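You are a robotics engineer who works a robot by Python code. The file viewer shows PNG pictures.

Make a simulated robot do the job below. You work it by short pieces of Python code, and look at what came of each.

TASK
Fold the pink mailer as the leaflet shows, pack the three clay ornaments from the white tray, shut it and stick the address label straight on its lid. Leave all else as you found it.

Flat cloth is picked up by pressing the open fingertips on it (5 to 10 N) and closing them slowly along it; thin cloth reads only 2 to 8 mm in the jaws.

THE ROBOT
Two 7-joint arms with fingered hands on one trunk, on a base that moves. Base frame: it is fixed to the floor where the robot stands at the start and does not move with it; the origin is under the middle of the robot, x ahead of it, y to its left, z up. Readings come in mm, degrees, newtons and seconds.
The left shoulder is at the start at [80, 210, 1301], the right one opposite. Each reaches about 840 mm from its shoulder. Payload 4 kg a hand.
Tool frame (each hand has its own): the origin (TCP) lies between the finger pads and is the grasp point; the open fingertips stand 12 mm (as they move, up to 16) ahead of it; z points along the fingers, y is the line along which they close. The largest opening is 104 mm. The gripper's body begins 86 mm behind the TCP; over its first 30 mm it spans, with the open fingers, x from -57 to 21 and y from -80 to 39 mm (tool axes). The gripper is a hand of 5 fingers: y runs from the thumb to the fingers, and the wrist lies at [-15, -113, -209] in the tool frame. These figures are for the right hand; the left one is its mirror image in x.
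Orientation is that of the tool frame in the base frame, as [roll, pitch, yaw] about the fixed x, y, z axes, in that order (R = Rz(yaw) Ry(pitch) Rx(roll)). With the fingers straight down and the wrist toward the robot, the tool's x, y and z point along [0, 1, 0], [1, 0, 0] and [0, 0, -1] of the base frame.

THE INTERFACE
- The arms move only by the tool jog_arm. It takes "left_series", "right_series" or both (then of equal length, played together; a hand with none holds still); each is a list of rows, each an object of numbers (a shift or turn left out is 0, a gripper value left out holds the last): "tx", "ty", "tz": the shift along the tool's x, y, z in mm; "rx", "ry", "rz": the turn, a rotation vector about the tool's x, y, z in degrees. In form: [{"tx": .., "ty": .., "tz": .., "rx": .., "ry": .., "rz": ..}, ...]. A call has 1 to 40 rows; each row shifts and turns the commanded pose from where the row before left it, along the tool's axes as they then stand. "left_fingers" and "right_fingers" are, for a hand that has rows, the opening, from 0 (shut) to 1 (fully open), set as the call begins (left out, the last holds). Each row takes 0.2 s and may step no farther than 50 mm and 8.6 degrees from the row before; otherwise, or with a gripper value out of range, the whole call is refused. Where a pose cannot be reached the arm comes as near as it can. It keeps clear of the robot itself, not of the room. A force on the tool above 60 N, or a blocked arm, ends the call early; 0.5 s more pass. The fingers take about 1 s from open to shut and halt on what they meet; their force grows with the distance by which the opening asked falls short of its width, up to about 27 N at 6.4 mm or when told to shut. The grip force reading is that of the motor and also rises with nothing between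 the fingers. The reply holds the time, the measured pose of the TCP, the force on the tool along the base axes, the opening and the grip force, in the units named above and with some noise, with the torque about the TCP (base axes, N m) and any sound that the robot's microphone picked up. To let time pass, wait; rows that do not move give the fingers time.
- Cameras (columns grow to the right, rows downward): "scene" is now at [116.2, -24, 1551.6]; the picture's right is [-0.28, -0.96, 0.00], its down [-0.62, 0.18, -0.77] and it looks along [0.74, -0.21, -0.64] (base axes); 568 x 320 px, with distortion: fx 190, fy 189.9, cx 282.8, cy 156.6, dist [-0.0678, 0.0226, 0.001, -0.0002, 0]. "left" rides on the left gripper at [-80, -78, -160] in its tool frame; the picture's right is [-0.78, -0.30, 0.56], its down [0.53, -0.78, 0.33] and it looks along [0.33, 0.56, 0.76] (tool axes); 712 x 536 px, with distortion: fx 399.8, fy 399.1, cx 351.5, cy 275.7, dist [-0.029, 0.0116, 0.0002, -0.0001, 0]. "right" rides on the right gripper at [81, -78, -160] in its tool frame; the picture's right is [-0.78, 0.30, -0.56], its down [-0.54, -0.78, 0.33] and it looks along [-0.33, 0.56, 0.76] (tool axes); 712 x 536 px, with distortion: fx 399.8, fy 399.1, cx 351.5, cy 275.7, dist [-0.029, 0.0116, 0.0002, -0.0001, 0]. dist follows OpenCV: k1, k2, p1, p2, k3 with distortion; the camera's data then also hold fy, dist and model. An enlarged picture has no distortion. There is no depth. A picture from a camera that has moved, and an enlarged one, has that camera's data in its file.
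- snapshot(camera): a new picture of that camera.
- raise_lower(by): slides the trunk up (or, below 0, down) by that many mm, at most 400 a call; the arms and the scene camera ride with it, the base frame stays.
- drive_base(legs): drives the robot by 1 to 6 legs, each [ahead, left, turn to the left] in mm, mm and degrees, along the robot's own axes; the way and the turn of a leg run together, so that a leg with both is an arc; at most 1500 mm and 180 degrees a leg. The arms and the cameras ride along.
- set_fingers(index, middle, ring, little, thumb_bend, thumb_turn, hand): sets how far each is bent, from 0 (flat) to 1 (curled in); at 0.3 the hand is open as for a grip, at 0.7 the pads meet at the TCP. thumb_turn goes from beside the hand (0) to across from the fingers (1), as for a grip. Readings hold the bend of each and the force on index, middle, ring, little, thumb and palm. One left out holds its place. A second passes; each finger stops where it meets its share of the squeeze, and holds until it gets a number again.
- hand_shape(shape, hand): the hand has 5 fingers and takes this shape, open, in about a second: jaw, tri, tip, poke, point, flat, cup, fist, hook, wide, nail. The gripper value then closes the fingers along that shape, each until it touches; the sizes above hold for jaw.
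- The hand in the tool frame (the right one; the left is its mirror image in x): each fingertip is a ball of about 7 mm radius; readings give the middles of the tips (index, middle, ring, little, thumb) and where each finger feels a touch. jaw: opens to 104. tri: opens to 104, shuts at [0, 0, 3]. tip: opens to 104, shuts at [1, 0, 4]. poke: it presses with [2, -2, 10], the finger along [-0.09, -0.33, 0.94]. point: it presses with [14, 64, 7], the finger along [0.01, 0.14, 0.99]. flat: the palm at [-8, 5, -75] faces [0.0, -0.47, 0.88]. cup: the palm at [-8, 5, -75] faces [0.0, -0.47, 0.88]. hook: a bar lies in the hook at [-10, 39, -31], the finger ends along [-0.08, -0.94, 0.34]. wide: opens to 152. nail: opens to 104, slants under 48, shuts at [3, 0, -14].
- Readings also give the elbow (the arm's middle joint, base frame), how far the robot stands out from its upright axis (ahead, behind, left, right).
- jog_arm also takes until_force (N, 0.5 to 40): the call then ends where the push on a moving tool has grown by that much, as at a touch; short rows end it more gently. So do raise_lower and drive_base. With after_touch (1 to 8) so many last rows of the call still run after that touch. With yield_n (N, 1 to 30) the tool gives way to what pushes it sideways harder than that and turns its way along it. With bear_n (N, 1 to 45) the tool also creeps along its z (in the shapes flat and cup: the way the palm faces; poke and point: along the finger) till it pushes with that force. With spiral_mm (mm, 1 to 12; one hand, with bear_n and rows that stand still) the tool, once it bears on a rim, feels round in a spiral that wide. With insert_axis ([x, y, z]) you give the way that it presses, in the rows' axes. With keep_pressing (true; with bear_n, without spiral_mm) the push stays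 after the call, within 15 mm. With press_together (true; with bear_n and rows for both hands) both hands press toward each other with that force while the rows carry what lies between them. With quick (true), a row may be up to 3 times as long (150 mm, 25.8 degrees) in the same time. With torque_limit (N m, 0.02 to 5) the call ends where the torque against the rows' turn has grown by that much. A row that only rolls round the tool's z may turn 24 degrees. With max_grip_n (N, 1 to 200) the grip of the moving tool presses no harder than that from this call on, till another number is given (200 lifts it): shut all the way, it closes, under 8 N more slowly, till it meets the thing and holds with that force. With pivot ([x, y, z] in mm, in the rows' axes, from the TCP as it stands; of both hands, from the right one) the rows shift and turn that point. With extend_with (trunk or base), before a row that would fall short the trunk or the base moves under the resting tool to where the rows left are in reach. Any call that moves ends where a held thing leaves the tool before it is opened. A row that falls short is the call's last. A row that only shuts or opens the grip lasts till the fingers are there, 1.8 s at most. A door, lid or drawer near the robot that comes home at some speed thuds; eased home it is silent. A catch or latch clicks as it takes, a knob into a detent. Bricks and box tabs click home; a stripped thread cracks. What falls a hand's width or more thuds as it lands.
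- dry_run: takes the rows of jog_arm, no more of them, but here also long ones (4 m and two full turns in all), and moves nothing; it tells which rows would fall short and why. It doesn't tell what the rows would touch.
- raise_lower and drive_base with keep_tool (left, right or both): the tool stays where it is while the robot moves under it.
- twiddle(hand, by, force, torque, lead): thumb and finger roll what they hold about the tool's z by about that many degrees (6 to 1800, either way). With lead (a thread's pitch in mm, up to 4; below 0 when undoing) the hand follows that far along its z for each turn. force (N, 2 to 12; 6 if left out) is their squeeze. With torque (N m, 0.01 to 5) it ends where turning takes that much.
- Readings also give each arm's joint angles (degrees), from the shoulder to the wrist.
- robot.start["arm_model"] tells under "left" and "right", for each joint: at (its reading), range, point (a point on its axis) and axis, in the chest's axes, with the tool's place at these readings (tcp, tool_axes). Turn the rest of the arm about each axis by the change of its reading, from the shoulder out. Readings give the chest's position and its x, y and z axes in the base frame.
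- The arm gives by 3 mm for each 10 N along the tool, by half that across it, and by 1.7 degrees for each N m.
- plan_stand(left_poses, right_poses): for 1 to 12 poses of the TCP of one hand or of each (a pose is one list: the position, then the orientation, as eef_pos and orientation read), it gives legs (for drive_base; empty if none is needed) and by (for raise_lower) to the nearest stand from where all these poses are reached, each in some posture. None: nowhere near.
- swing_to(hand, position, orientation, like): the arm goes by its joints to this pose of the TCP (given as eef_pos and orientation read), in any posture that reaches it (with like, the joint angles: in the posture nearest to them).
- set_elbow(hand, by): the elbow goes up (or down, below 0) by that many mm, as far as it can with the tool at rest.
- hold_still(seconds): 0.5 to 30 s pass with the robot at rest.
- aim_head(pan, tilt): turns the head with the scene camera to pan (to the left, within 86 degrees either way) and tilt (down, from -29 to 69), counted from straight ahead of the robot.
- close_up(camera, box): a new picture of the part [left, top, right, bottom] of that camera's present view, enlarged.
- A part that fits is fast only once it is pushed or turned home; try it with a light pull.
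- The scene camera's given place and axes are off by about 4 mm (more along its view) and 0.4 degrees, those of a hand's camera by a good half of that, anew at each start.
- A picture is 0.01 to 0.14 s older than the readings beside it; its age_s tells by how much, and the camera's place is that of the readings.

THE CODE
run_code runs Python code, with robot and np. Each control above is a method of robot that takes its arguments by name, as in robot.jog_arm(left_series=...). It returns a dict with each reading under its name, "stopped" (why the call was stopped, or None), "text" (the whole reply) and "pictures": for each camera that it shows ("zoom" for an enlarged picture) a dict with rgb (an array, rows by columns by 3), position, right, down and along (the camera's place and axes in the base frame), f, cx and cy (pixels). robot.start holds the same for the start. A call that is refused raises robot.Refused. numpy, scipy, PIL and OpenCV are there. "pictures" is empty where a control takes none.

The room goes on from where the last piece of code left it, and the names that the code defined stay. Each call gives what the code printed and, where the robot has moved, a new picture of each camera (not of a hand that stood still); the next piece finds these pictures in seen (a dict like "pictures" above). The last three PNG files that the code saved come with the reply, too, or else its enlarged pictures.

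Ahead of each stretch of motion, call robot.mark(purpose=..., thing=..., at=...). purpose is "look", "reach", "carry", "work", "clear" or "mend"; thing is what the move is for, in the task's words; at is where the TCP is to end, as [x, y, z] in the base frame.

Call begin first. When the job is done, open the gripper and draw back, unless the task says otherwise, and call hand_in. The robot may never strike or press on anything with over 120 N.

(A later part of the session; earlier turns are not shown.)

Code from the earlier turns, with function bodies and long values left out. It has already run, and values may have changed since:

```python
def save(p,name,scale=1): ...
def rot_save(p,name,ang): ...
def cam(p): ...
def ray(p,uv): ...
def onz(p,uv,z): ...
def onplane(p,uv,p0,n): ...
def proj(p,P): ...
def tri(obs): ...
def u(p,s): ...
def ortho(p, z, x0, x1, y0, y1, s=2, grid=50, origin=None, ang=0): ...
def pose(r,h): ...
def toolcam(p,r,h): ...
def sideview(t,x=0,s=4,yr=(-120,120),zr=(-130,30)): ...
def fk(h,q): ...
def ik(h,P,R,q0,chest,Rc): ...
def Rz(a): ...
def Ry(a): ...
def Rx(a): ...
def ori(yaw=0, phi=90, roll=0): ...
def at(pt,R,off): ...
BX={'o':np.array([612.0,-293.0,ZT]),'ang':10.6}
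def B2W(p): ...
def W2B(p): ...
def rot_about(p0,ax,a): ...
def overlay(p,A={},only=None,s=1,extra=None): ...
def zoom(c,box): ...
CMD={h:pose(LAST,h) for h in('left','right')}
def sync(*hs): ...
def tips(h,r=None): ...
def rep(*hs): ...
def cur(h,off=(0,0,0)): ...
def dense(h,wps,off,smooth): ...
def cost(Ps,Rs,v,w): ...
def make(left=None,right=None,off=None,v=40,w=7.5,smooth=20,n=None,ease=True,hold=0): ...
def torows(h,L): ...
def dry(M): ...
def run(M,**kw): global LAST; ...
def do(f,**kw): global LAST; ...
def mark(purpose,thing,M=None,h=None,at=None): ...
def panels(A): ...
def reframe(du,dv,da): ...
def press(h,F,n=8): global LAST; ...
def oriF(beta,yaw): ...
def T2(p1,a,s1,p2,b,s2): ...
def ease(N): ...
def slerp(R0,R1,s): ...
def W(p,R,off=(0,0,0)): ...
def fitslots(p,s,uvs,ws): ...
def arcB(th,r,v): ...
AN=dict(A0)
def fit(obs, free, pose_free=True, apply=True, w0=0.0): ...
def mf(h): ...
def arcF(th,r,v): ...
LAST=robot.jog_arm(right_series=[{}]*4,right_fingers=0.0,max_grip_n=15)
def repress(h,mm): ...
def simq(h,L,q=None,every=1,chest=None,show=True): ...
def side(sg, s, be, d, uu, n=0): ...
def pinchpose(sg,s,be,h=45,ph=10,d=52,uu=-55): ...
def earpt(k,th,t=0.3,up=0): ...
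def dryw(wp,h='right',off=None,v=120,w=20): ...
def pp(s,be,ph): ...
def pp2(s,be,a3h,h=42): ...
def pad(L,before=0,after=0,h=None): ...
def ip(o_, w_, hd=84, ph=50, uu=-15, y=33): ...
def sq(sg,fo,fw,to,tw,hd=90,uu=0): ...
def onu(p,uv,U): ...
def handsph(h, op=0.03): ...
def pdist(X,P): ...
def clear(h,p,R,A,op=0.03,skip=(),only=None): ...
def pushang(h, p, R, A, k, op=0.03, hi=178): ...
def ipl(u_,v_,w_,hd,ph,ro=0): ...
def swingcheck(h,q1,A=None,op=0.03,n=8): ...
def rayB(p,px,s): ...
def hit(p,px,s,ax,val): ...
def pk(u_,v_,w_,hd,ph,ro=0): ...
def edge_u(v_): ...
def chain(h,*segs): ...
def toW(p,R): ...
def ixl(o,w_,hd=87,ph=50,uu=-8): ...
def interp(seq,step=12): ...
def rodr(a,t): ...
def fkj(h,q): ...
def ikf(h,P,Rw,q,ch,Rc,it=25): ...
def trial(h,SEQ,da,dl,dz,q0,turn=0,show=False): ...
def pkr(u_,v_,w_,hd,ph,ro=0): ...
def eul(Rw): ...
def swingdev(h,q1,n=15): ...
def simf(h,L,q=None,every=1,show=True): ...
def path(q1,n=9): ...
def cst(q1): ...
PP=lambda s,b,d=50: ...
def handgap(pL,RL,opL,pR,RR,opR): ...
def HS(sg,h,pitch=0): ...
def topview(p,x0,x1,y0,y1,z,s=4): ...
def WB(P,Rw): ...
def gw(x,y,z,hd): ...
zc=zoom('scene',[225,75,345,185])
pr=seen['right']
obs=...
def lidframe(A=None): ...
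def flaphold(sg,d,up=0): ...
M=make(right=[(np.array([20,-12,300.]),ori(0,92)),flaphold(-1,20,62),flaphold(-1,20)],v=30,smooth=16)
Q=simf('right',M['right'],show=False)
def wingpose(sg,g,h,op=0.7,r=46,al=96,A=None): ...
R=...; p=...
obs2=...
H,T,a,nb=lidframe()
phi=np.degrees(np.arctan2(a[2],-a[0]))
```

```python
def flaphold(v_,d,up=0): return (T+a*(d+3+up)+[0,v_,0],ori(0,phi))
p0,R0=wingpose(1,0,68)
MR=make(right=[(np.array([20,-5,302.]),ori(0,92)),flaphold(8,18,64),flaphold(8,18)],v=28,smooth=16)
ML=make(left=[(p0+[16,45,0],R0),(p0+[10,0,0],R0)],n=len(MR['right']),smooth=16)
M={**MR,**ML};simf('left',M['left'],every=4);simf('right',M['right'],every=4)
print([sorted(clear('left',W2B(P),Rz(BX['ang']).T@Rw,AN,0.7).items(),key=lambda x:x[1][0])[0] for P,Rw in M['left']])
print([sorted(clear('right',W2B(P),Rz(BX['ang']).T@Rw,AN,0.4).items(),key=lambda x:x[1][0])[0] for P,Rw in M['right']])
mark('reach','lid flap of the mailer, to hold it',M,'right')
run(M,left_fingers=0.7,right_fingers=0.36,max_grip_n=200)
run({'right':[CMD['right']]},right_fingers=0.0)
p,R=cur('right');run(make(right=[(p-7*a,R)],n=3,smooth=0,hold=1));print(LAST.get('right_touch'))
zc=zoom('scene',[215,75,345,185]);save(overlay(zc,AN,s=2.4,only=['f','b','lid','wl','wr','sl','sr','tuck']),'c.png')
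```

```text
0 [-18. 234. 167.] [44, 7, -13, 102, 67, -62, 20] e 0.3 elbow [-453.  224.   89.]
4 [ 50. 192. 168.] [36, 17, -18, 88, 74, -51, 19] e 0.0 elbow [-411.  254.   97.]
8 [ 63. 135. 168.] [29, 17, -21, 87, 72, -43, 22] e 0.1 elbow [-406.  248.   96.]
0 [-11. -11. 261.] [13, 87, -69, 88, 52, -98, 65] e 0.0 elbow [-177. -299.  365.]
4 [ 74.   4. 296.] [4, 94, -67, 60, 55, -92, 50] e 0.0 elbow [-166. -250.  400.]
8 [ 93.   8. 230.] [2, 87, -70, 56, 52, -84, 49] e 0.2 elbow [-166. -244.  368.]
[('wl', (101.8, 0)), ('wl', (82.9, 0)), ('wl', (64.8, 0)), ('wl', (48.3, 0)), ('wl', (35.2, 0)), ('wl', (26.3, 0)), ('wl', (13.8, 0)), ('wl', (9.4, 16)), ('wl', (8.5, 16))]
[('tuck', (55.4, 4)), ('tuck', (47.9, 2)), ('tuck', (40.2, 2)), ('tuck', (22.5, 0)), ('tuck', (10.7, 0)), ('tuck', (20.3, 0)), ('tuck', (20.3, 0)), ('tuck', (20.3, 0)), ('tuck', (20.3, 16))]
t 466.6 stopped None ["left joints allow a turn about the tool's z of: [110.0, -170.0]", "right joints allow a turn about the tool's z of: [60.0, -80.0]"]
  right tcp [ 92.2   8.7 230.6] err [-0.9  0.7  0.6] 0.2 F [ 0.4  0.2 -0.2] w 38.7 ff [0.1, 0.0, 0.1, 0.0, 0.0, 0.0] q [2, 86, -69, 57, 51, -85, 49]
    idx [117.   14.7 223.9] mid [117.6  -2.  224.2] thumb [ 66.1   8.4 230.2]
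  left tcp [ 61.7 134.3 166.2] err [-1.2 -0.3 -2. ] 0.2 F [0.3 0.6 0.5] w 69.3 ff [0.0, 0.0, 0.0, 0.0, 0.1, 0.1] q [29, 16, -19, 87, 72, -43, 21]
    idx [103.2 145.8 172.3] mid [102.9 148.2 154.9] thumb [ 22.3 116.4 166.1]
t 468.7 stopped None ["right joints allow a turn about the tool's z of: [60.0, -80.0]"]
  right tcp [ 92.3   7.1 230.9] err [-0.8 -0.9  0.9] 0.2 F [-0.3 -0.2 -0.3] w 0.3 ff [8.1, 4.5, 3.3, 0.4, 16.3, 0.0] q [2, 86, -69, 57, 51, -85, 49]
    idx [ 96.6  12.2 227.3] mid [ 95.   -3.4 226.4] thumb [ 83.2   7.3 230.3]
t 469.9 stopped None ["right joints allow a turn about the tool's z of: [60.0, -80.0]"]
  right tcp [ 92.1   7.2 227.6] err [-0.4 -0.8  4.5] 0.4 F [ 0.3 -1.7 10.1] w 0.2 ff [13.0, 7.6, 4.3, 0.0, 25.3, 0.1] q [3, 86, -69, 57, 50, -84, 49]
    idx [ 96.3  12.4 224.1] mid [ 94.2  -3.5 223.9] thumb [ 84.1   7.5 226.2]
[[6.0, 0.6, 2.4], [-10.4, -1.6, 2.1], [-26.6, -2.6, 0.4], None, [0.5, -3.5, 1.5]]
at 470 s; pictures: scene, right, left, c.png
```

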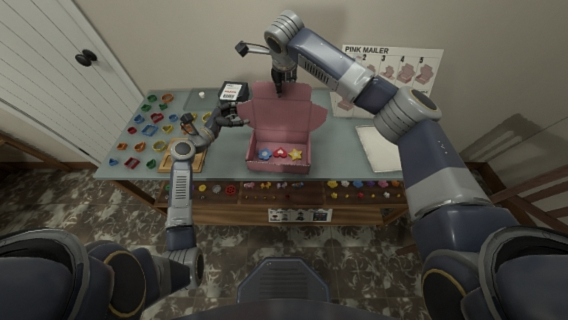

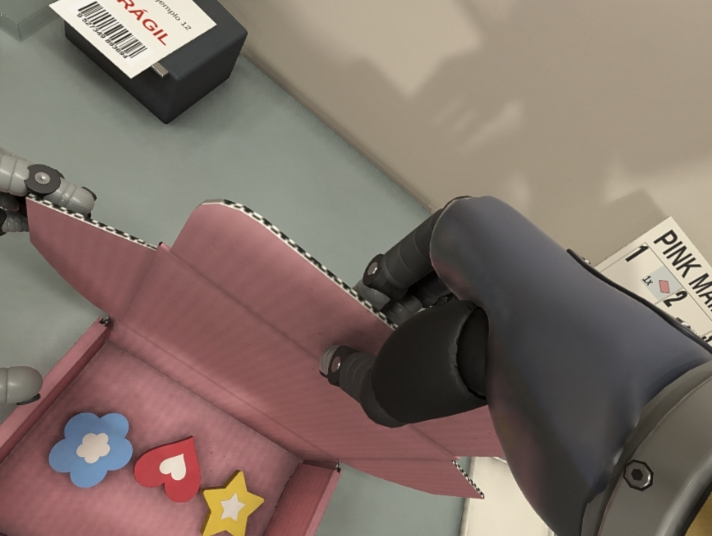

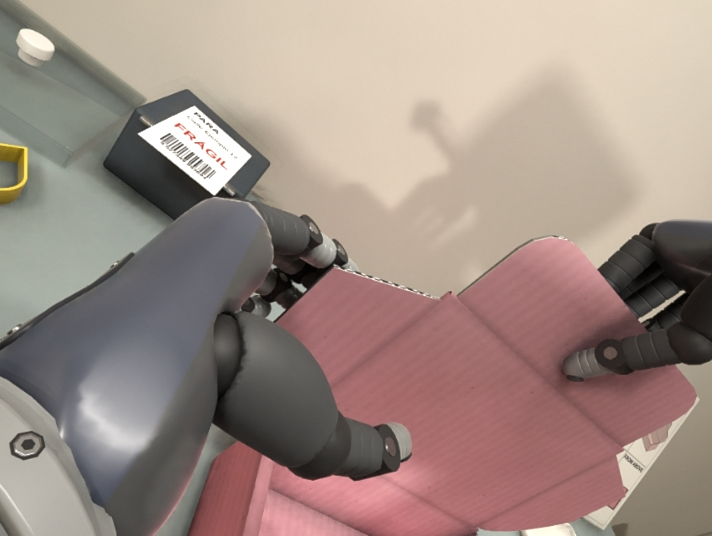

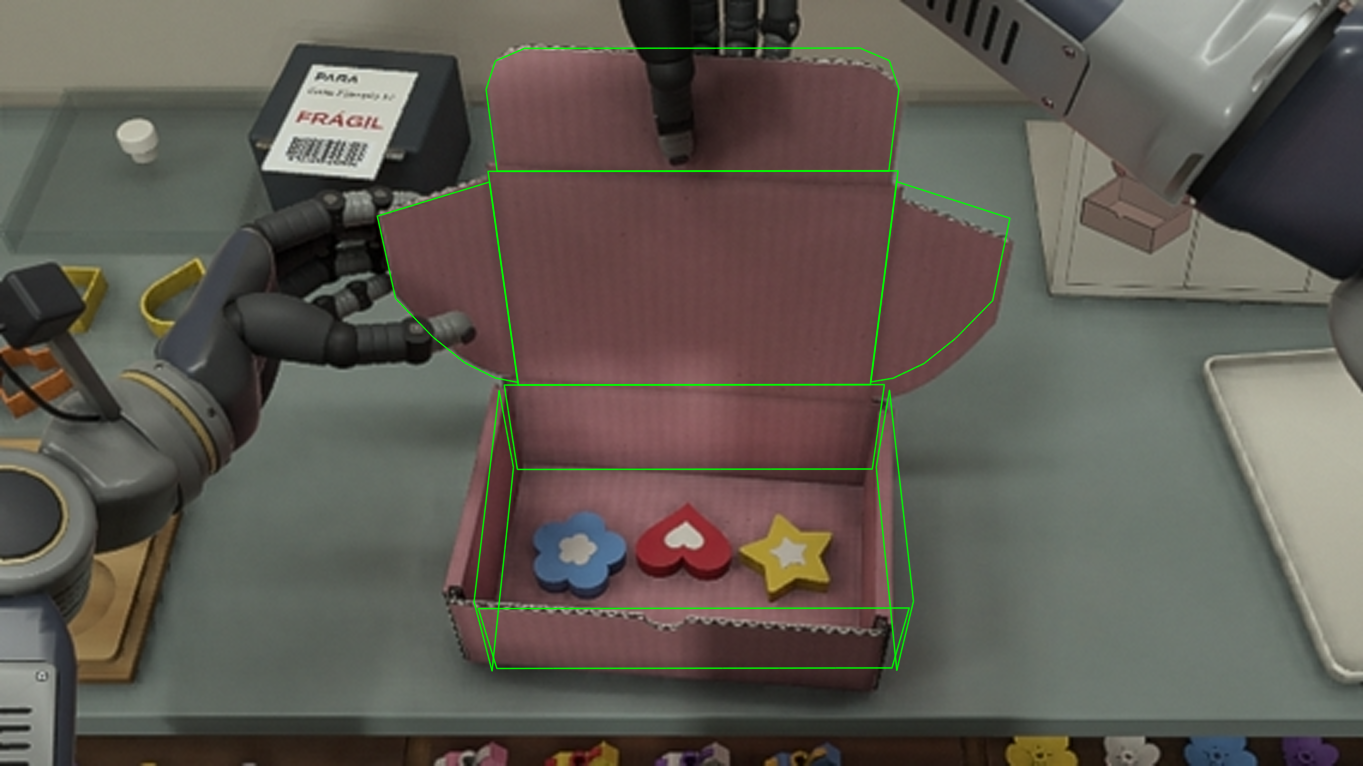

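```python
pr=seen['right'];pl=seen['left']
obs=[(zc,2.4,'f',2,(450,601)),(zc,2.4,'f',3,(884,633)),(zc,2.4,'b',3,(888,402)),(zc,2.4,'lid',2,(488,165)),(zc,2.4,'lid',3,(902,183)),(zc,2.4,'wr',5,(1011,239)),(zc,2.4,'sl',0,(464,658)),(zc,2.4,'sr',0,(877,689)),(zc,2.4,'sl',1,(445,594)),
(pr,1,'lid',2,(161,244)),(pr,1,'wl',5,(27,197)),(pr,1,'b',2,(107,318)),(pr,1,'wr',5,(483,497)),(pl,1,'wl',5,(333,267)),(pl,1,'lid',2,(449,292))]
fit(obs,['f','b','lid','wl','wr']);print(BX);H,T,a,nb=lidframe();print(H,T)
GH=((0,68),(20,62),(45,55),(70,46),(90,38),(110,30),(135,20),(150,14),(164,10))
pe,Re=wingpose(1,164,10)
L=chain('left',([wingpose(1,g,h) for g,h in GH],dict(v=13,smooth=4,hold=1)))
simf('left',L,every=3);print(len(L),[handgap(W2B(P),Rz(BX['ang']).T@Rw,.7,*cur('right'),0) for P,Rw in L[::4]])
```

```text
pose [-3.7  8.1 -4.7] {'f': 83.8, 'b': 86.0, 'lid': -3.1, 'wl': 5.9, 'wr': 0.6} res [0.8 1.3 3.3 1.1 2.1 0.3 2.9 2.8 1.9 0.8 1.1 1.4 3.3 3.  1.8]
{'o': array([ 572.8, -292.7,  823. ]), 'ang': np.float64(5.4492383979424925)}
[76.1  0.  70.5] [ 93.3   0.  208.8]
0 [ 54. 134. 168.] [29, 19, -19, 83, 77, -48, 17] e 0.0 elbow [-413.  211.  103.]
3 [ 22. 115. 172.] [26, 5, -21, 100, 55, -33, 34] e 0.0 elbow [-474.  170.   92.]
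6 [ 13.  79. 174.] [18, -1, -30, 106, -19, -22, 103] e 0.0 elbow [-504.  160.   93.]
9 [ 26.  44. 174.] [7, 8, -43, 98, -62, -50, 150] e 0.2 elbow [-451.  179.   94.]
12 [ 53.  20. 172.] [-7, 24, -44, 83, -64, -75, 162] e 0.0 elbow [-368.  169.  112.]
14 [ 57.  17. 171.] [-9, 26, -44, 81, -63, -77, 164] e 0.0 elbow [-359.  165.  116.]
15 [(124, (32, 34)), (110, (32, 34)), (80, (32, 34)), (57, (32, 32))]
at 470 s; pictures: none, as the robot has not moved
```

```python
def HS2(sg,h,pitch,roll=90): return Rz(-sg*h)@Ry(pitch)@Rx(-sg*roll)@ori(0,0)
def wingpose(sg,g,h,pitch=25,roll=90,op=0.7,r=46,al=98,A=None):
    H,T,a,nb=lidframe(A);o=np.array([0,sg,0.]);g=np.radians(g);d=o*np.cos(g)-nb*np.sin(g);n=nb*np.cos(g)+o*np.sin(g)
    c=H+a*al+o*101.5+r*d+7.7*n;R=HS2(sg,h,pitch,roll)
    return c-R@np.array([-sg*5,7+52*op,4]),R
for pts in ([(g,h,min(28,10+g*.4),90) for g,h in GH],[(g,h+(8 if g>80 else 0),min(32,10+g*.5),90-min(15,g*.15)) for g,h in GH]):
    L=chain('left',([wingpose(1,*x) for x in pts],dict(v=13,smooth=4,hold=1)))
    simf('left',L,every=3)
    for x in pts[::2]:
        p,R=wingpose(1,*x);print(x[0],[(k,v) for k,v in clear('left',p,R,{**AN,'wl':x[0]},0.7).items() if k in('wl','lid','tuck')],handgap(p,R,.7,*cur('right'),0.0))
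```

```text
0 [ 54. 135. 164.] [29, 19, -19, 83, 75, -48, 18] e 0.0 elbow [-413.  211.  103.]
3 [ 25. 121. 168.] [27, 14, -24, 104, 32, -52, 49] e 0.1 elbow [-436.  195.   97.]
6 [ 12.  88. 171.] [15, 8, -28, 112, -6, -52, 82] e 0.1 elbow [-455.  177.   93.]
9 [ 19.  53. 171.] [0, 14, -33, 106, -36, -65, 114] e 0.1 elbow [-421.  176.   97.]
12 [ 42.  25. 169.] [-12, 27, -34, 92, -46, -83, 133] e 0.0 elbow [-357.  156.  117.]
15 [ 55.  18. 168.] [-16, 31, -33, 85, -47, -87, 138] e 0.3 elbow [-335.  144.  128.]
0 [('lid', (39.0, 0)), ('tuck', (57.5, 0)), ('wl', (0.1, 0))] (129, (32, 34))
45 [('lid', (38.7, 0)), ('tuck', (56.8, 0)), ('wl', (0.0, 0))] (122, (32, 34))
90 [('lid', (38.8, 0)), ('tuck', (54.7, 0)), ('wl', (-0.1, 0))] (99, (32, 34))
135 [('lid', (30.1, 0)), ('tuck', (47.8, 0)), ('wl', (-0.1, 0))] (74, (32, 33))
164 [('lid', (12.2, 0)), ('tuck', (37.5, 0)), ('wl', (-0.2, 0))] (59, (32, 32))
0 [ 54. 135. 164.] [29, 19, -19, 83, 75, -48, 18] e 0.0 elbow [-413.  211.  103.]
3 [ 28. 126. 164.] [29, 14, -23, 101, 39, -50, 37] e 0.0 elbow [-434.  198.   97.]
6 [  9.  97. 164.] [21, 6, -27, 110, 10, -45, 54] e 0.0 elbow [-467.  175.   92.]
9 [ 11.  62. 162.] [11, 6, -31, 109, -23, -46, 84] e 0.1 elbow [-465.  174.   92.]
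12 [ 32.  33. 160.] [-3, 16, -36, 99, -46, -64, 112] e 0.0 elbow [-409.  174.  100.]
15 [ 44.  24. 159.] [-7, 21, -36, 94, -49, -70, 118] e 0.0 elbow [-383.  168.  107.]
0 [('lid', (39.0, 0)), ('tuck', (57.5, 0)), ('wl', (0.1, 0))] (129, (32, 34))
45 [('lid', (38.7, 0)), ('tuck', (56.8, 0)), ('wl', (-0.1, 0))] (126, (0, 0))
90 [('lid', (39.0, 0)), ('tuck', (54.9, 0)), ('wl', (-0.3, 0))] (106, (0, 32))
135 [('lid', (30.2, 0)), ('tuck', (47.0, 2)), ('wl', (-0.3, 0))] (76, (0, 32))
164 [('lid', (12.3, 0)), ('tuck', (35.1, 2)), ('wl', (-0.2, 0))] (60, (0, 0))
at 470 s; pictures: none, as the robot has not moved
```

```python
PTS=[(g,h+(8 if g>80 else 0),min(32,10+g*.5),90-min(15,g*.15)) for g,h in GH]
L=chain('left',([wingpose(1,*x) for x in PTS[:4]],dict(v=11,smooth=4)))
p,R=cur('right');MR=make(right=[(p-2.5*a,R)],n=1,smooth=0)
M={'left':L,'right':pad(MR['right'],0,len(L)-1,'right')}
mark('work','left wing of the lid',at=B2W(wingpose(1,*PTS[-1])[0]))
run(M)
zc=zoom('scene',[215,75,345,185]);save(overlay(zc,{**AN,'wl':70},s=2.4,only=['f','b','lid','wl','wr','sl','sr','tuck']),'c.png')
```

```text
t 472.0 stopped None ["left joints allow a turn about the tool's z of: [220.0, -120.0]", "right joints allow a turn about the tool's z of: [60.0, -80.0]"]
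  left tcp [ 10.8 103.4 164.7] err [0.  0.6 0.7] 0.3 F [1.2 1.1 0.2] w 70.3 ff [2.3, 0.0, 0.0, 0.0, 0.1, 0.0] q [21, 7, -25, 111, 12, -46, 54]
    idx [ 48.  124.4 174. ] mid [ 44.5 132.8 160.2] thumb [-21.7  75.8 157.3]
  right tcp [ 95.4   7.6 227.3] err [-0.1 -0.3  6.7] 0.5 F [ 0.9 -2.1 13. ] w 0.2 ff [13.5, 8.1, 4.2, 0.0, 27.4, 0.0] q [3, 86, -69, 57, 50, -84, 49]
    idx [ 99.3  13.  223.8] mid [ 98.   -5.1 224.4] thumb [ 87.5   7.2 225.9]
at 472 s; pictures: scene, left, c.png
```

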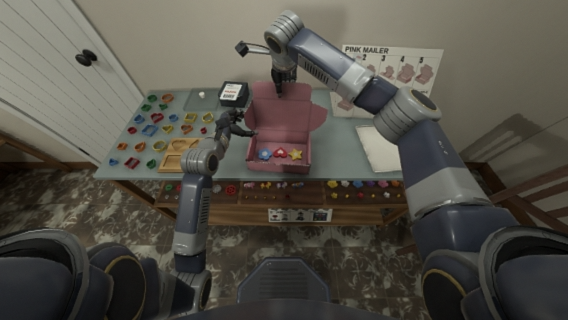

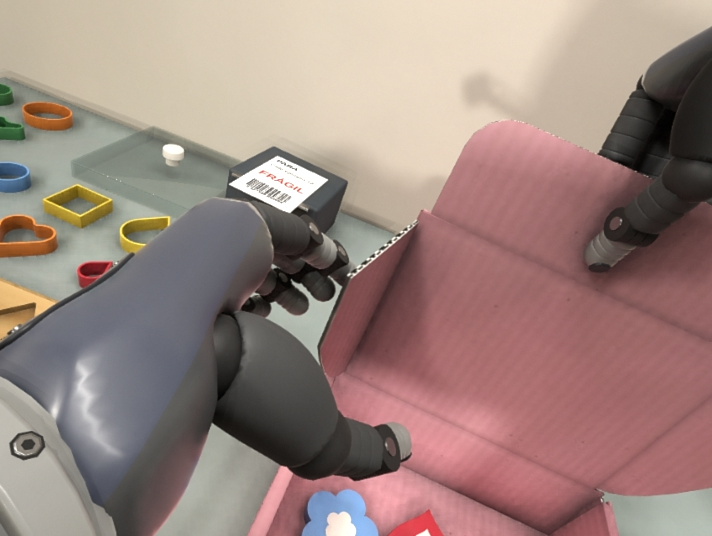

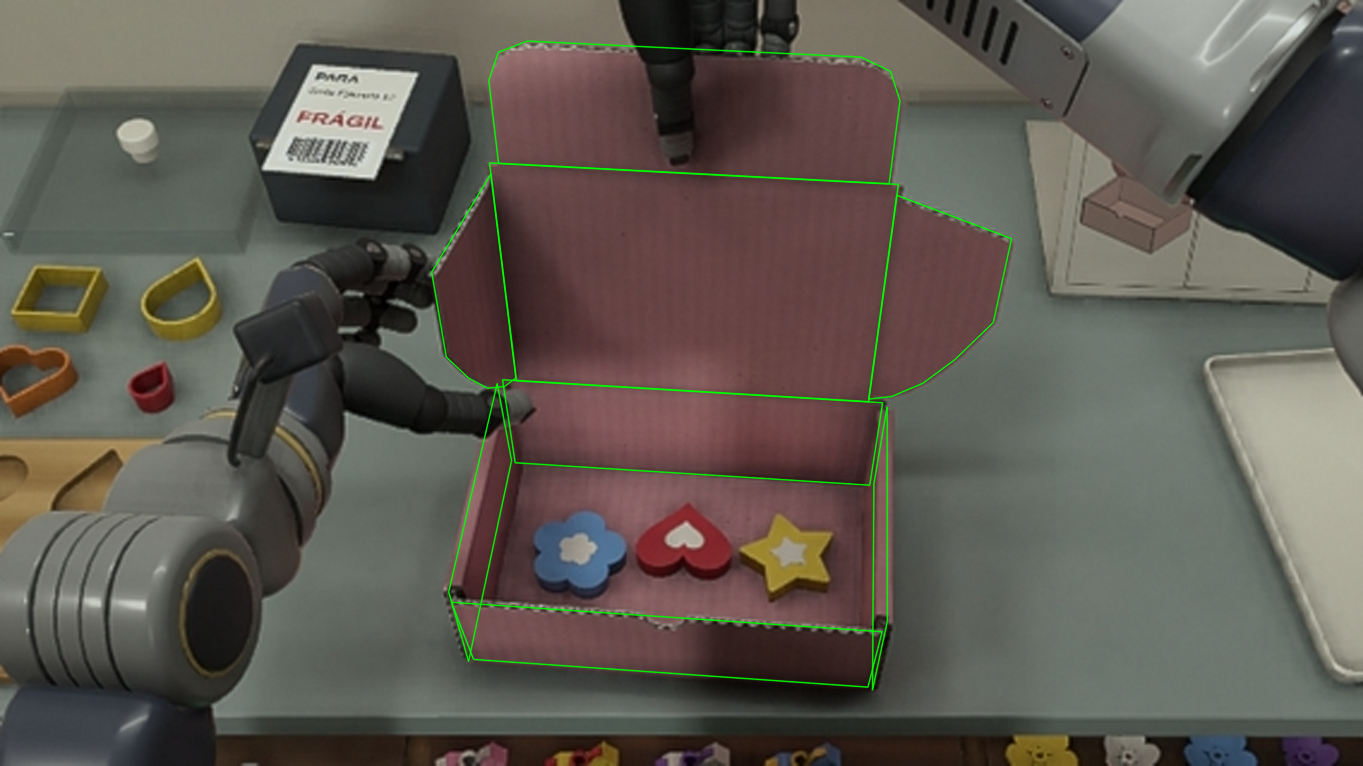

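```python
pe,Re=wingpose(1,*PTS[-1])
L=chain('left',([wingpose(1,*x) for x in PTS[4:]],dict(v=13,smooth=4,hold=1)))
run({'left':L});rep('right')
za=zoom('left',[200,100,660,445]);save(za,'a.png',1.2)
L=chain('left',([(pe+[-50,18,8],HS2(1,15,38,62)),(pe+[-75,55,45],HS2(1,10,48,42))],dict(v=30,w=8.3,smooth=12)))
mark('clear','left wing of the lid',{'left':L})
run({'left':L})
zc=zoom('scene',[215,75,345,185]);save(overlay(zc,{**AN,'wl':85},s=2.4,only=['f','b','lid','wl','wr','sl','sr','tuck']),'c.png')
```

```text
t 474.7 stopped None ["left joints allow a turn about the tool's z of: [60.0, -230.0]"]
  left tcp [ 43.9  24.  158.6] err [-0.5 -0.4 -0.2] 0.2 F [-0.9 -0.7 -0.4] w 69.7 ff [1.6, 0.0, 0.0, 0.0, 0.1, 0.1] q [-6, 21, -37, 95, -49, -71, 118]
    idx [ 66.8  57.1 170.8] mid [ 61.5  65.3 157.3] thumb [ 26.7 -14.4 148.1]
t 474.7 stopped None ["left joints allow a turn about the tool's z of: [60.0, -230.0]"]
  right tcp [ 96.    7.1 227.2] err [ 0.5 -0.7  6.6] 0.7 F [ 2.3 -0.8 12.2] w 0.2 ff [12.9, 10.2, 5.7, 0.0, 27.0, 0.0] q [3, 86, -69, 57, 50, -84, 49]
    idx [ 99.3  11.6 223.5] mid [ 99.7  -0.7 222.5] thumb [ 88.    6.7 225.8]
t 476.9 stopped None ["left joints allow a turn about the tool's z of: [310.0, -200.0]"]
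  left tcp [-28.6  78.7 203.7] err [ 2.  -0.7 -0.1] 0.3 F [ 0.2 -0.   0.7] w 70.4 ff [0.1, 0.0, 0.0, 0.0, 0.1, 0.0] q [3, 12, -37, 119, -40, -72, 66]
    idx [  5.3  96.9 225.4] mid [ -1.1 111.5 217.4] thumb [-56.   54.1 180.9]
at 477 s; pictures: scene, left, a.png, c.png
```

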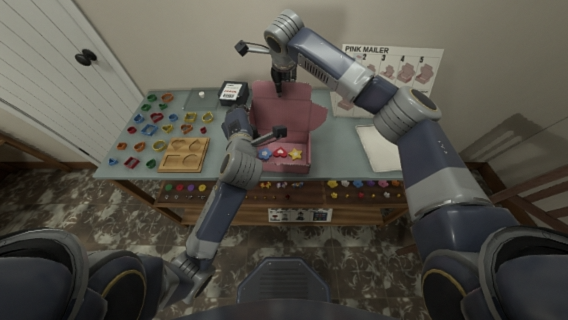

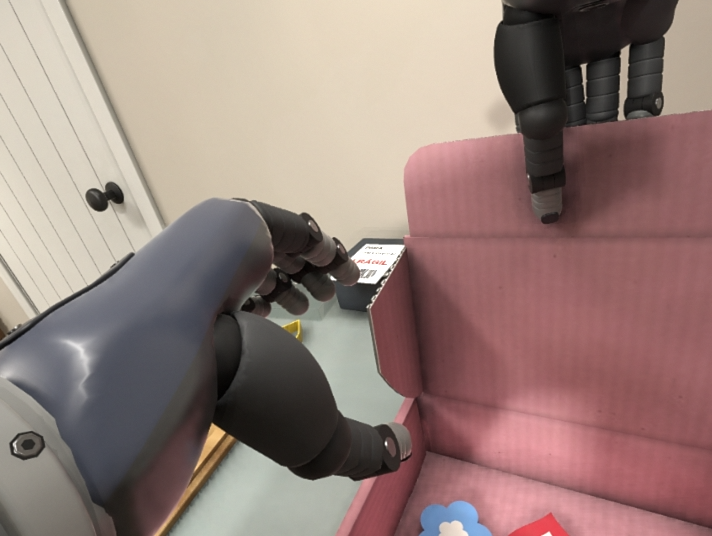

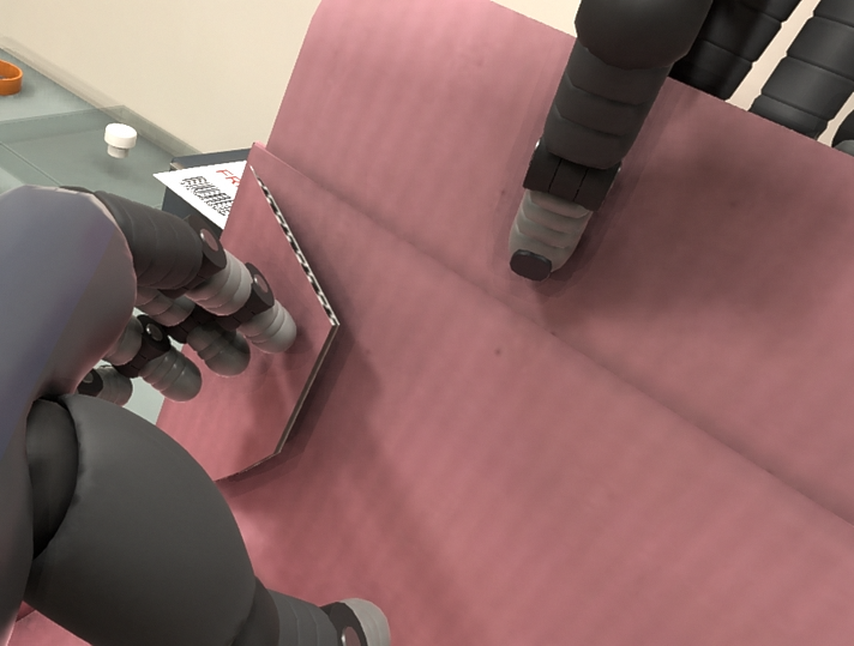

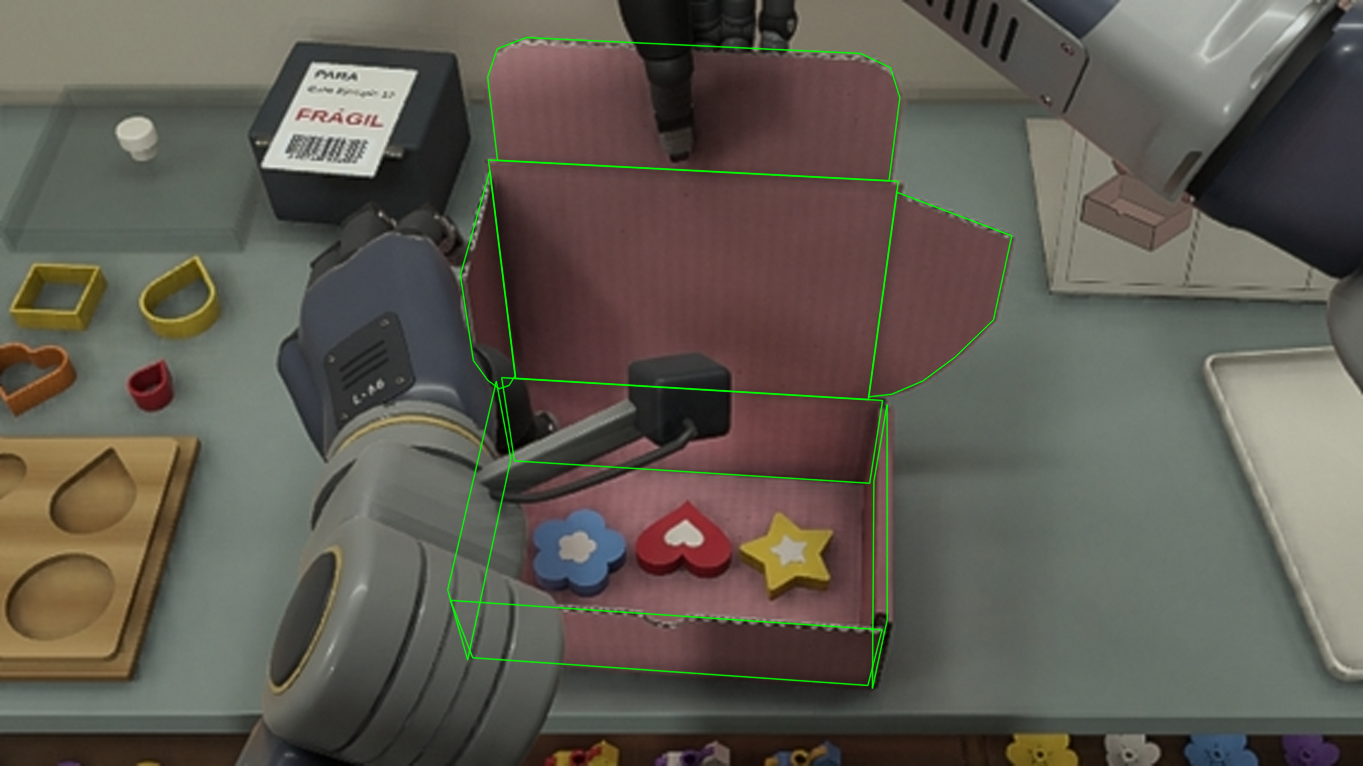

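```python
AN['wl']=85;phi=np.degrees(np.arctan2(a[2],-a[0]))
def flaphold(v_,d,up=0,ph=None,hd=0): return (T+a*(d+3+up)+[0,v_,0],ori(hd,ph or phi))
p,R=cur('right');p0,R0=wingpose(-1,0,68,10)
LR=chain('right',([(p+9*a,R)],dict(n=2,smooth=0)))
keep=CMD['right'];CMD['right']=LR[-1]
MR=make(right=[(p+82*a,R),(np.array([88,-120,300.]),HS2(-1,25,70,25)),(p0+[16,-60,45],HS2(-1,58,25,75)),(p0+[14,-35,0],R0),(p0+[10,0,0],R0)],v=36,w=8.3,smooth=16)
CMD['right']=keep
n=len(MR['right'])
ML=make(left=[(np.array([-10,50,290.]),ori(0,72)),flaphold(-5,18,66,86),flaphold(-5,18,0,88)],n=n-3,smooth=16)
M={'right':pad(MR['right'],0,0,'right'),'left':pad(ML['left'],3,0,'left')}
QR=simf('right',M['right'],show=False);QL=simf('left',M['left'],show=False)
for i in range(n):
    l=WB(*M['left'][i]);r=WB(*M['right'][i])
    print(i,l[0].round(),QL[i].round().astype(int).tolist(),sorted(clear('left',*l,AN,0.36).items(),key=lambda x:x[1][0])[0][1][0],'|',r[0].round(),QR[i].round().astype(int).tolist(),sorted(clear('right',*r,AN,0.7).items(),key=lambda x:x[1][0])[0][1][0],handgap(*l,.4,*r,.7)[0])
```

```text
0 [-31.  79. 204.] [4, 12, -37, 119, -40, -72, 66] 42.0 | [ 99.   8. 248.] [1, 89, -68, 54, 52, -86, 47] 34.9 97
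1 [-31.  79. 204.] [4, 12, -37, 119, -40, -72, 66] 42.0 | [103.   8. 282.] [0, 93, -67, 50, 54, -88, 45] 35.4 111
2 [-31.  79. 204.] [4, 12, -37, 119, -40, -72, 66] 42.0 | [103. -13. 302.] [5, 93, -66, 58, 53, -88, 48] 42.6 133
3 [-29.  77. 210.] [4, 15, -37, 120, -36, -74, 62] 43.2 | [ 98. -47. 301.] [15, 89, -66, 72, 49, -86, 53] 42.0 145
4 [-26.  73. 223.] [4, 20, -36, 120, -29, -79, 54] 48.4 | [ 93. -81. 301.] [24, 86, -66, 84, 45, -83, 58] 41.2 122
5 [-23.  69. 235.] [4, 26, -35, 120, -23, -84, 48] 56.4 | [  89. -115.  299.] [32, 82, -67, 94, 39, -79, 61] 48.0 104
6 [-20.  65. 247.] [3, 32, -34, 118, -16, -89, 42] 65.1 | [  85. -131.  287.] [38, 75, -67, 99, 36, -73, 64] 48.7 94
7 [-17.  60. 259.] [3, 38, -32, 117, -10, -94, 37] 75.5 | [  83. -142.  273.] [44, 68, -67, 102, 34, -67, 67] 52.1 94
8 [-14.  56. 272.] [2, 43, -31, 114, -5, -98, 33] 78.6 | [  80. -153.  259.] [49, 61, -68, 104, 32, -60, 68] 58.7 104
9 [-10.  52. 284.] [1, 49, -30, 111, 0, -102, 28] 76.8 | [  77. -164.  246.] [54, 54, -69, 105, 31, -53, 68] 58.4 122
10 [ 11.  40. 291.] [-1, 55, -28, 102, 4, -103, 27] 59.5 | [  75. -176.  232.] [60, 46, -70, 105, 32, -45, 67] 54.5 134
11 [ 38.  27. 292.] [-3, 60, -27, 92, 6, -102, 27] 35.2 | [  72. -187.  219.] [65, 40, -73, 104, 35, -37, 64] 51.8 154
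12 [ 66.  13. 293.] [-6, 65, -26, 81, 8, -99, 27] 15.6 | [  70. -192.  204.] [70, 36, -76, 102, 42, -29, 61] 49.7 181
13 [ 94.  -0. 294.] [-9, 71, -25, 69, 9, -96, 26] 20.4 | [  69. -184.  187.] [72, 37, -81, 98, 53, -23, 57] 35.7 184
14 [101.  -5. 268.] [-10, 69, -25, 66, 9, -94, 26] 17.3 | [  68. -174.  170.] [73, 40, -88, 93, 69, -14, 52] 24.8 168
15 [ 97.  -5. 242.] [-9, 66, -26, 67, 9, -92, 27] 17.4 | [  65. -149.  163.] [71, 37, -88, 92, 68, -13, 53] 12.3 137
16 [ 96.  -5. 230.] [-9, 64, -26, 67, 8, -92, 27] 17.4 | [  64. -136.  163.] [69, 34, -85, 93, 62, -15, 56] 10.6 120
at 477 s; pictures: none, as the robot has not moved
```

```python
PTR=[(g,min(62,h+(8 if g>80 else 0)),32,85-min(10,g*.1)) for g,h in GH]
p0,R0=wingpose(-1,*PTR[0])
keep=CMD['right'];CMD['right']=LR[-1]
MR=make(right=[(p+82*a,R),(np.array([88,-120,300.]),HS2(-1,25,75,25)),(p0+[16,-60,45],HS2(-1,55,42,72)),(p0+[14,-35,0],R0),(p0+[10,0,0],R0)],v=36,w=8.3,smooth=16)
CMD['right']=keep
n=len(MR['right'])
ML=make(left=[(np.array([-10,50,290.]),ori(0,72)),flaphold(-5,18,66,88),flaphold(-5,18,0,90)],n=n-3,smooth=16)
M={'right':MR['right'],'left':pad(ML['left'],3,0,'left')}
QR=simf('right',M['right'],every=2)
print([sorted(clear('right',*WB(*x),AN,0.7).items(),key=lambda x:x[1][0])[0][1][0] for x in M['right']],min(handgap(*WB(*l),.4,*WB(*r),.7)[0] for l,r in zip(M['left'],M['right'])))
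Q=simf('right',[toW(*wingpose(-1,*x)) for x in PTR],q=QR[-1])
```

```text
0 [ 99.   8. 249.] [1, 89, -68, 53, 52, -86, 47] e 0.0 elbow [-142. -259.  377.]
2 [102. -17. 302.] [6, 93, -66, 58, 53, -88, 47] e 0.0 elbow [-142. -282.  398.]
4 [ 92. -88. 300.] [23, 87, -66, 82, 46, -84, 56] e 0.0 elbow [-165. -372.  366.]
6 [  84. -139.  277.] [38, 75, -66, 97, 39, -76, 63] e 0.0 elbow [-212. -433.  306.]
8 [  76. -169.  239.] [50, 59, -68, 104, 32, -63, 69] e 0.0 elbow [-277. -453.  232.]
10 [  70. -189.  198.] [61, 43, -71, 105, 29, -48, 69] e 0.0 elbow [-348. -436.  168.]
12 [  66. -149.  162.] [59, 33, -72, 101, 26, -42, 73] e 0.0 elbow [-365. -400.  137.]
13 [  64. -135.  162.] [57, 32, -72, 102, 23, -42, 76] e 0.0 elbow [-362. -393.  134.]
[34.9, 35.8, 42.6, 40.8, 39.6, 46.1, 48.5, 57.0, 57.9, 52.7, 43.5, 25.7, 12.5, 7.8] 93
0 [  54. -135.  162.] [59, 30, -73, 104, 22, -43, 75] e 0.0 elbow [-371. -389.  130.]
1 [  38. -135.  162.] [64, 28, -77, 107, 23, -43, 71] e 0.0 elbow [-390. -386.  124.]
2 [  21. -123.  163.] [64, 17, -78, 112, 5, -45, 75] e 0.1 elbow [-417. -340.  103.]
3 [  11. -103.  163.] [55, 9, -76, 114, -19, -49, 87] e 0.0 elbow [-431. -302.   94.]
4 [  5. -89. 163.] [54, 7, -77, 113, -22, -48, 88] e 0.0 elbow [-435. -296.   93.]
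5 [  8. -68. 162.] [35, 14, -72, 109, -38, -61, 109] e 0.0 elbow [-393. -309.   99.]
6 [ 21. -44. 161.] [14, 26, -66, 100, -43, -80, 125] e 0.0 elbow [-323. -296.  118.]
7 [ 33. -32. 160.] [4, 32, -62, 93, -43, -88, 131] e 0.1 elbow [-292. -274.  131.]
8 [ 44. -24. 159.] [-2, 36, -59, 86, -42, -92, 135] e 0.0 elbow [-274. -257.  142.]
at 477 s; pictures: none, as the robot has not moved
```

```python
mark('clear','lid flap of the mailer',at=LR[-1][0])
run({'right':LR})
p,R=cur('right')
MR=make(right=[(p+73*a,R),(np.array([88,-120,300.]),HS2(-1,25,75,25)),(p0+[18,-60,45],HS2(-1,55,42,72)),(p0+[18,-35,0],R0),(p0+[17,0,0],R0)],v=36,w=8.3,smooth=16)
n=len(MR['right'])+2
ML=make(left=[(np.array([-10,50,292.]),ori(0,72)),flaphold(-5,18,66,88),flaphold(-5,18,0,90)],n=n-4,smooth=16)
M={'right':pad(MR['right'],2,0,'right'),'left':pad(ML['left'],4,0,'left')}
mark('reach','lid flap of the mailer, to hold it',M,'left')
run(M,left_fingers=0.36,right_fingers=0.7,max_grip_n=200)
run({'left':[CMD['left']]},left_fingers=0.0)
p,R=cur('left');run(make(left=[(p-9*a,R)],n=3,smooth=0,hold=1));print(LAST.get('left_touch'));rep('right')
zc=zoom('scene',[215,75,345,185]);save(zc,'c.png',2.4)
```

```text
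t 477.8 stopped None ["right joints allow a turn about the tool's z of: [60.0, -80.0]"]
  right tcp [ 97.5   7.6 227.7] err [ 0.9 -0.3 -1.8] 0.2 F [ 0.7 -0.3  0.3] w 0.2 ff [13.7, 6.8, 2.7, 0.0, 23.3, 0.0] q [3, 87, -70, 57, 52, -84, 50]
    idx [101.9  11.4 223.1] mid [100.1  -4.2 223.6] thumb [ 89.9   6.  226.4]
t 483.3 stopped None ["left joints allow a turn about the tool's z of: [90.0, -70.0]", "right joints allow a turn about the tool's z of: [140.0, -240.0]"]
  right tcp [  69.9 -134.4  162.1] err [-1.3  0.1  0.6] 0.2 F [-0.3 -0.7  0.9] w 71.2 ff [0.0, 0.0, 0.0, 0.0, 0.0, 0.1] q [56, 33, -71, 101, 23, -42, 76]
    idx [ 110.2 -146.7  168.2] mid [ 108.6 -155.7  154.3] thumb [  30.6 -113.6  156.3]
  left tcp [ 96.5  -3.5 230.6] err [0.6 1.5 0.9] 0.2 F [ 0.2 -0.1 -0.5] w 37.9 ff [0.0, 0.0, 0.0, 0.1, 0.1, 0.0] q [-9, 66, -25, 66, 9, -93, 26]
    idx [122.3  -9.9 226. ] mid [123.    7.3 227.3] thumb [ 70.6  -3.6 227.8]
t 485.2 stopped None ["left joints allow a turn about the tool's z of: [90.0, -70.0]"]
  left tcp [ 96.6  -3.6 230.6] err [0.7 1.4 0.9] 0.2 F [ 1.3 -0.3 -0.2] w 1.8 ff [0.0, 0.3, 0.0, 0.4, 0.4, 0.0] q [-9, 66, -25, 66, 9, -93, 26]
    idx [104.4 -10.3 226. ] mid [101.1   7.4 226.6] thumb [ 82.7  -3.2 227.3]
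t 486.3 stopped None ["left joints allow a turn about the tool's z of: [90.0, -80.0]"]
  left tcp [ 93.3  -5.6 227.4] err [-1.5 -0.6  6.7] 0.6 F [ 1.7  0.5 12.1] w 0.0 ff [13.0, 10.4, 1.7, 2.4, 27.6, 0.1] q [-9, 65, -25, 67, 9, -93, 26]
    idx [ 96.  -11.  224.5] mid [ 97.    6.6 223.8] thumb [ 84.5  -5.8 224.8]
[[-4.9, -0.8, 2.1], [12.6, -1.8, 2.9], [27.0, -1.8, -1.0], [43.4, -1.1, -12.0], [0.8, -4.2, 1.9]]
t 486.3 stopped None ["left joints allow a turn about the tool's z of: [90.0, -80.0]"]
  right tcp [  70.3 -134.2  161.7] err [-0.9  0.3  0.2] 0.2 F [ 0.7  0.3 -1.4] w 71.2 ff [0.1, 0.0, 0.0, 0.0, 0.1, 0.0] q [56, 33, -71, 101, 23, -42, 76]
    idx [ 110.6 -146.5  167.8] mid [ 109.1 -155.5  153.9] thumb [  31.  -113.5  155.9]
at 486 s; pictures: scene, right, left, c.png
```

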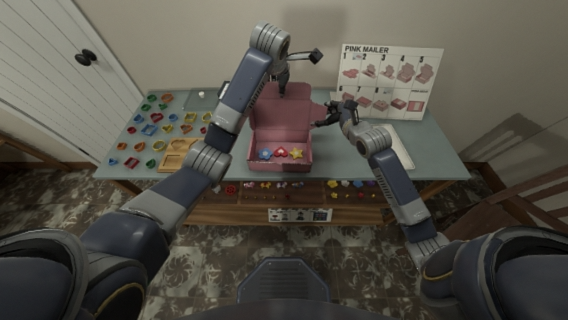

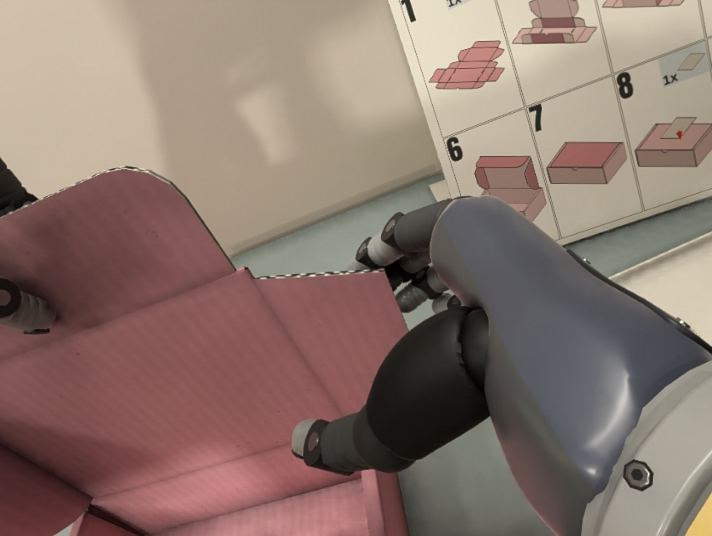

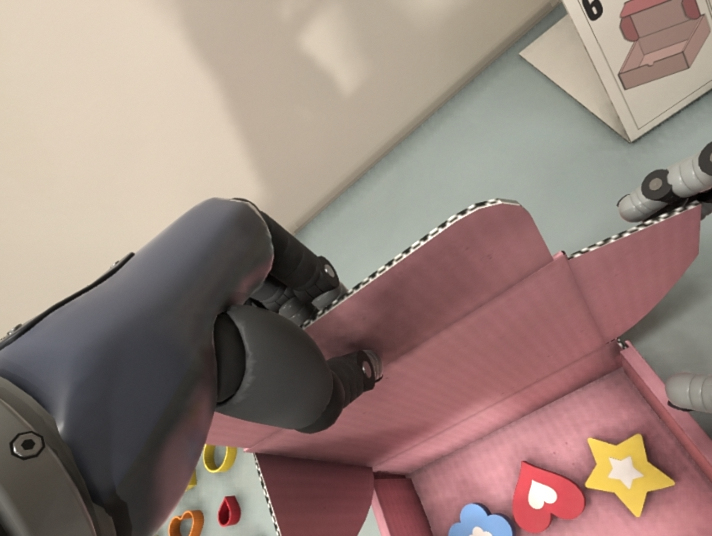

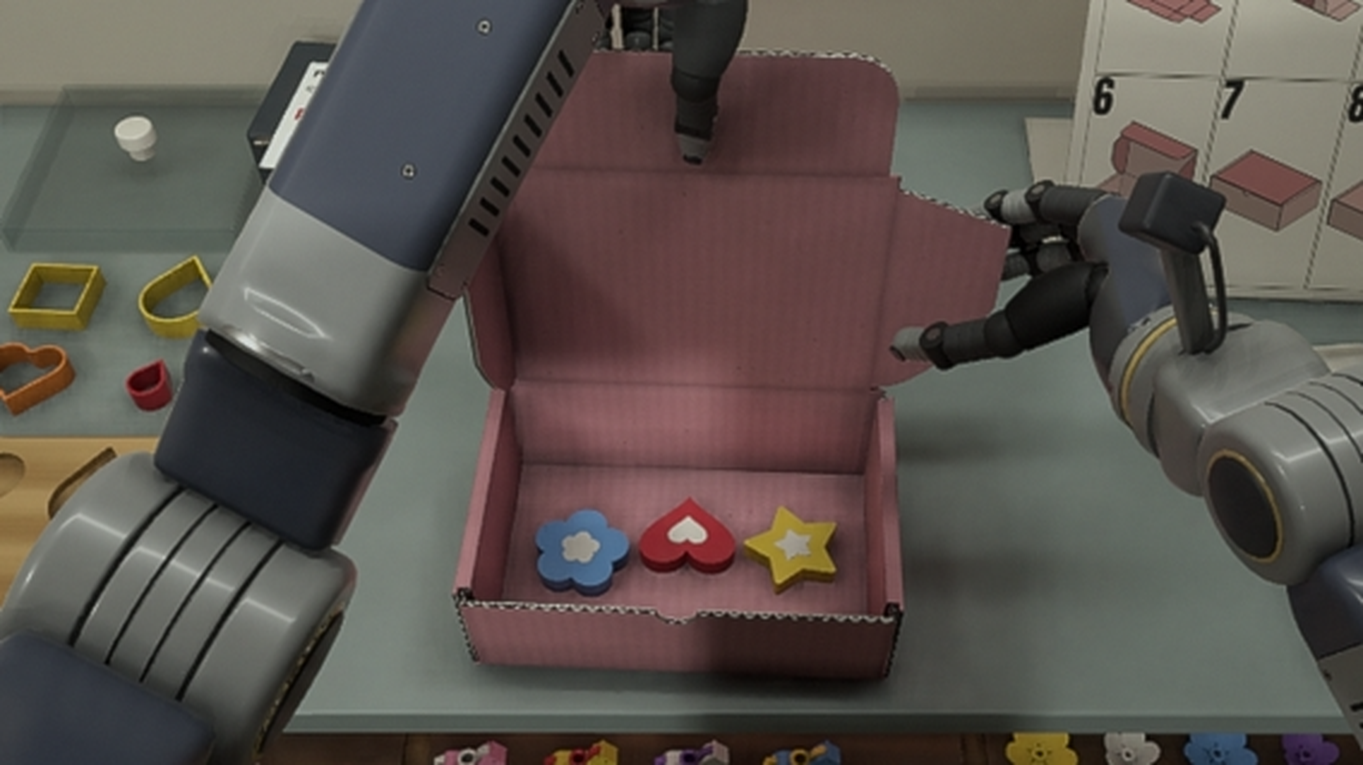

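```python
pr=seen['right'];pl=seen['left']
obs=[(zc,2.4,'f',2,(461,603)),(zc,2.4,'f',3,(896,619)),(zc,2.4,'b',3,(884,388)),(zc,2.4,'lid',3,(900,178)),(zc,2.4,'wr',5,(1009,228)),(zc,2.4,'sl',0,(474,661)),(zc,2.4,'sr',0,(887,677)),(zc,2.4,'sl',1,(456,595)),(zc,2.4,'sr',1,(902,611)),
(pr,1,'lid',3,(245,268)),(pr,1,'wr',5,(385,269)),(pl,1,'wr',5,(701,203)),(pl,1,'lid',3,(563,252))]
fit(obs,['f','b','lid','wr']);print(BX);H,T,a,nb=lidframe();print(H,T)
L=chain('right',([wingpose(-1,*x) for x in PTR],dict(v=13,smooth=4,hold=1)))
print(min(handgap(*cur('left'),0,*WB(*r),.7)[0] for r in L))
mark('work','right wing of the lid',{'right':L})
run({'right':L});rep('left')
za=zoom('right',[50,100,510,445]);save(za,'a.png',1.2)
```

```text
pose [ 1.9 -4.6  2. ] {'f': 84.2, 'b': 82.9, 'lid': 3.5, 'wr': 1.5} res [0.6 0.6 0.1 0.4 2.1 2.5 2.  1.7 1.3 1.3 1.3 1.3 0.9]
{'o': array([ 575.1, -297.1,  823. ]), 'ang': np.float64(7.425039262234298)}
[79.7  0.  70.2] [ 88.5   0.  209.3]
62
t 490.7 stopped None ["right joints allow a turn about the tool's z of: [40.0, -270.0]"]
  right tcp [ 41.5 -24.8 157.7] err [-0.5 -0.4 -0. ] 0.2 F [-2.4  0.8 -0.2] w 70.0 ff [1.6, 0.0, 0.1, 0.0, 0.0, 0.1] q [0, 34, -59, 89, -43, -89, 133]
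    idx [ 65.9 -57.7 169.8] mid [ 58.6 -66.9 156.7] thumb [ 24.2  14.7 145.5]
t 490.7 stopped None ["right joints allow a turn about the tool's z of: [40.0, -270.0]"]
  left tcp [ 91.4  -3.8 227.4] err [-1.4 -0.3  6.7] 0.7 F [ 2.2 -0.3 12.3] w 0.0 ff [13.1, 10.5, 1.7, 2.6, 26.6, 0.1] q [-9, 65, -25, 67, 9, -93, 26]
    idx [ 93.9  -9.3 224.5] mid [ 95.2   6.8 222.5] thumb [ 82.7  -3.8 224.8]
at 491 s; pictures: scene, right, a.png
```

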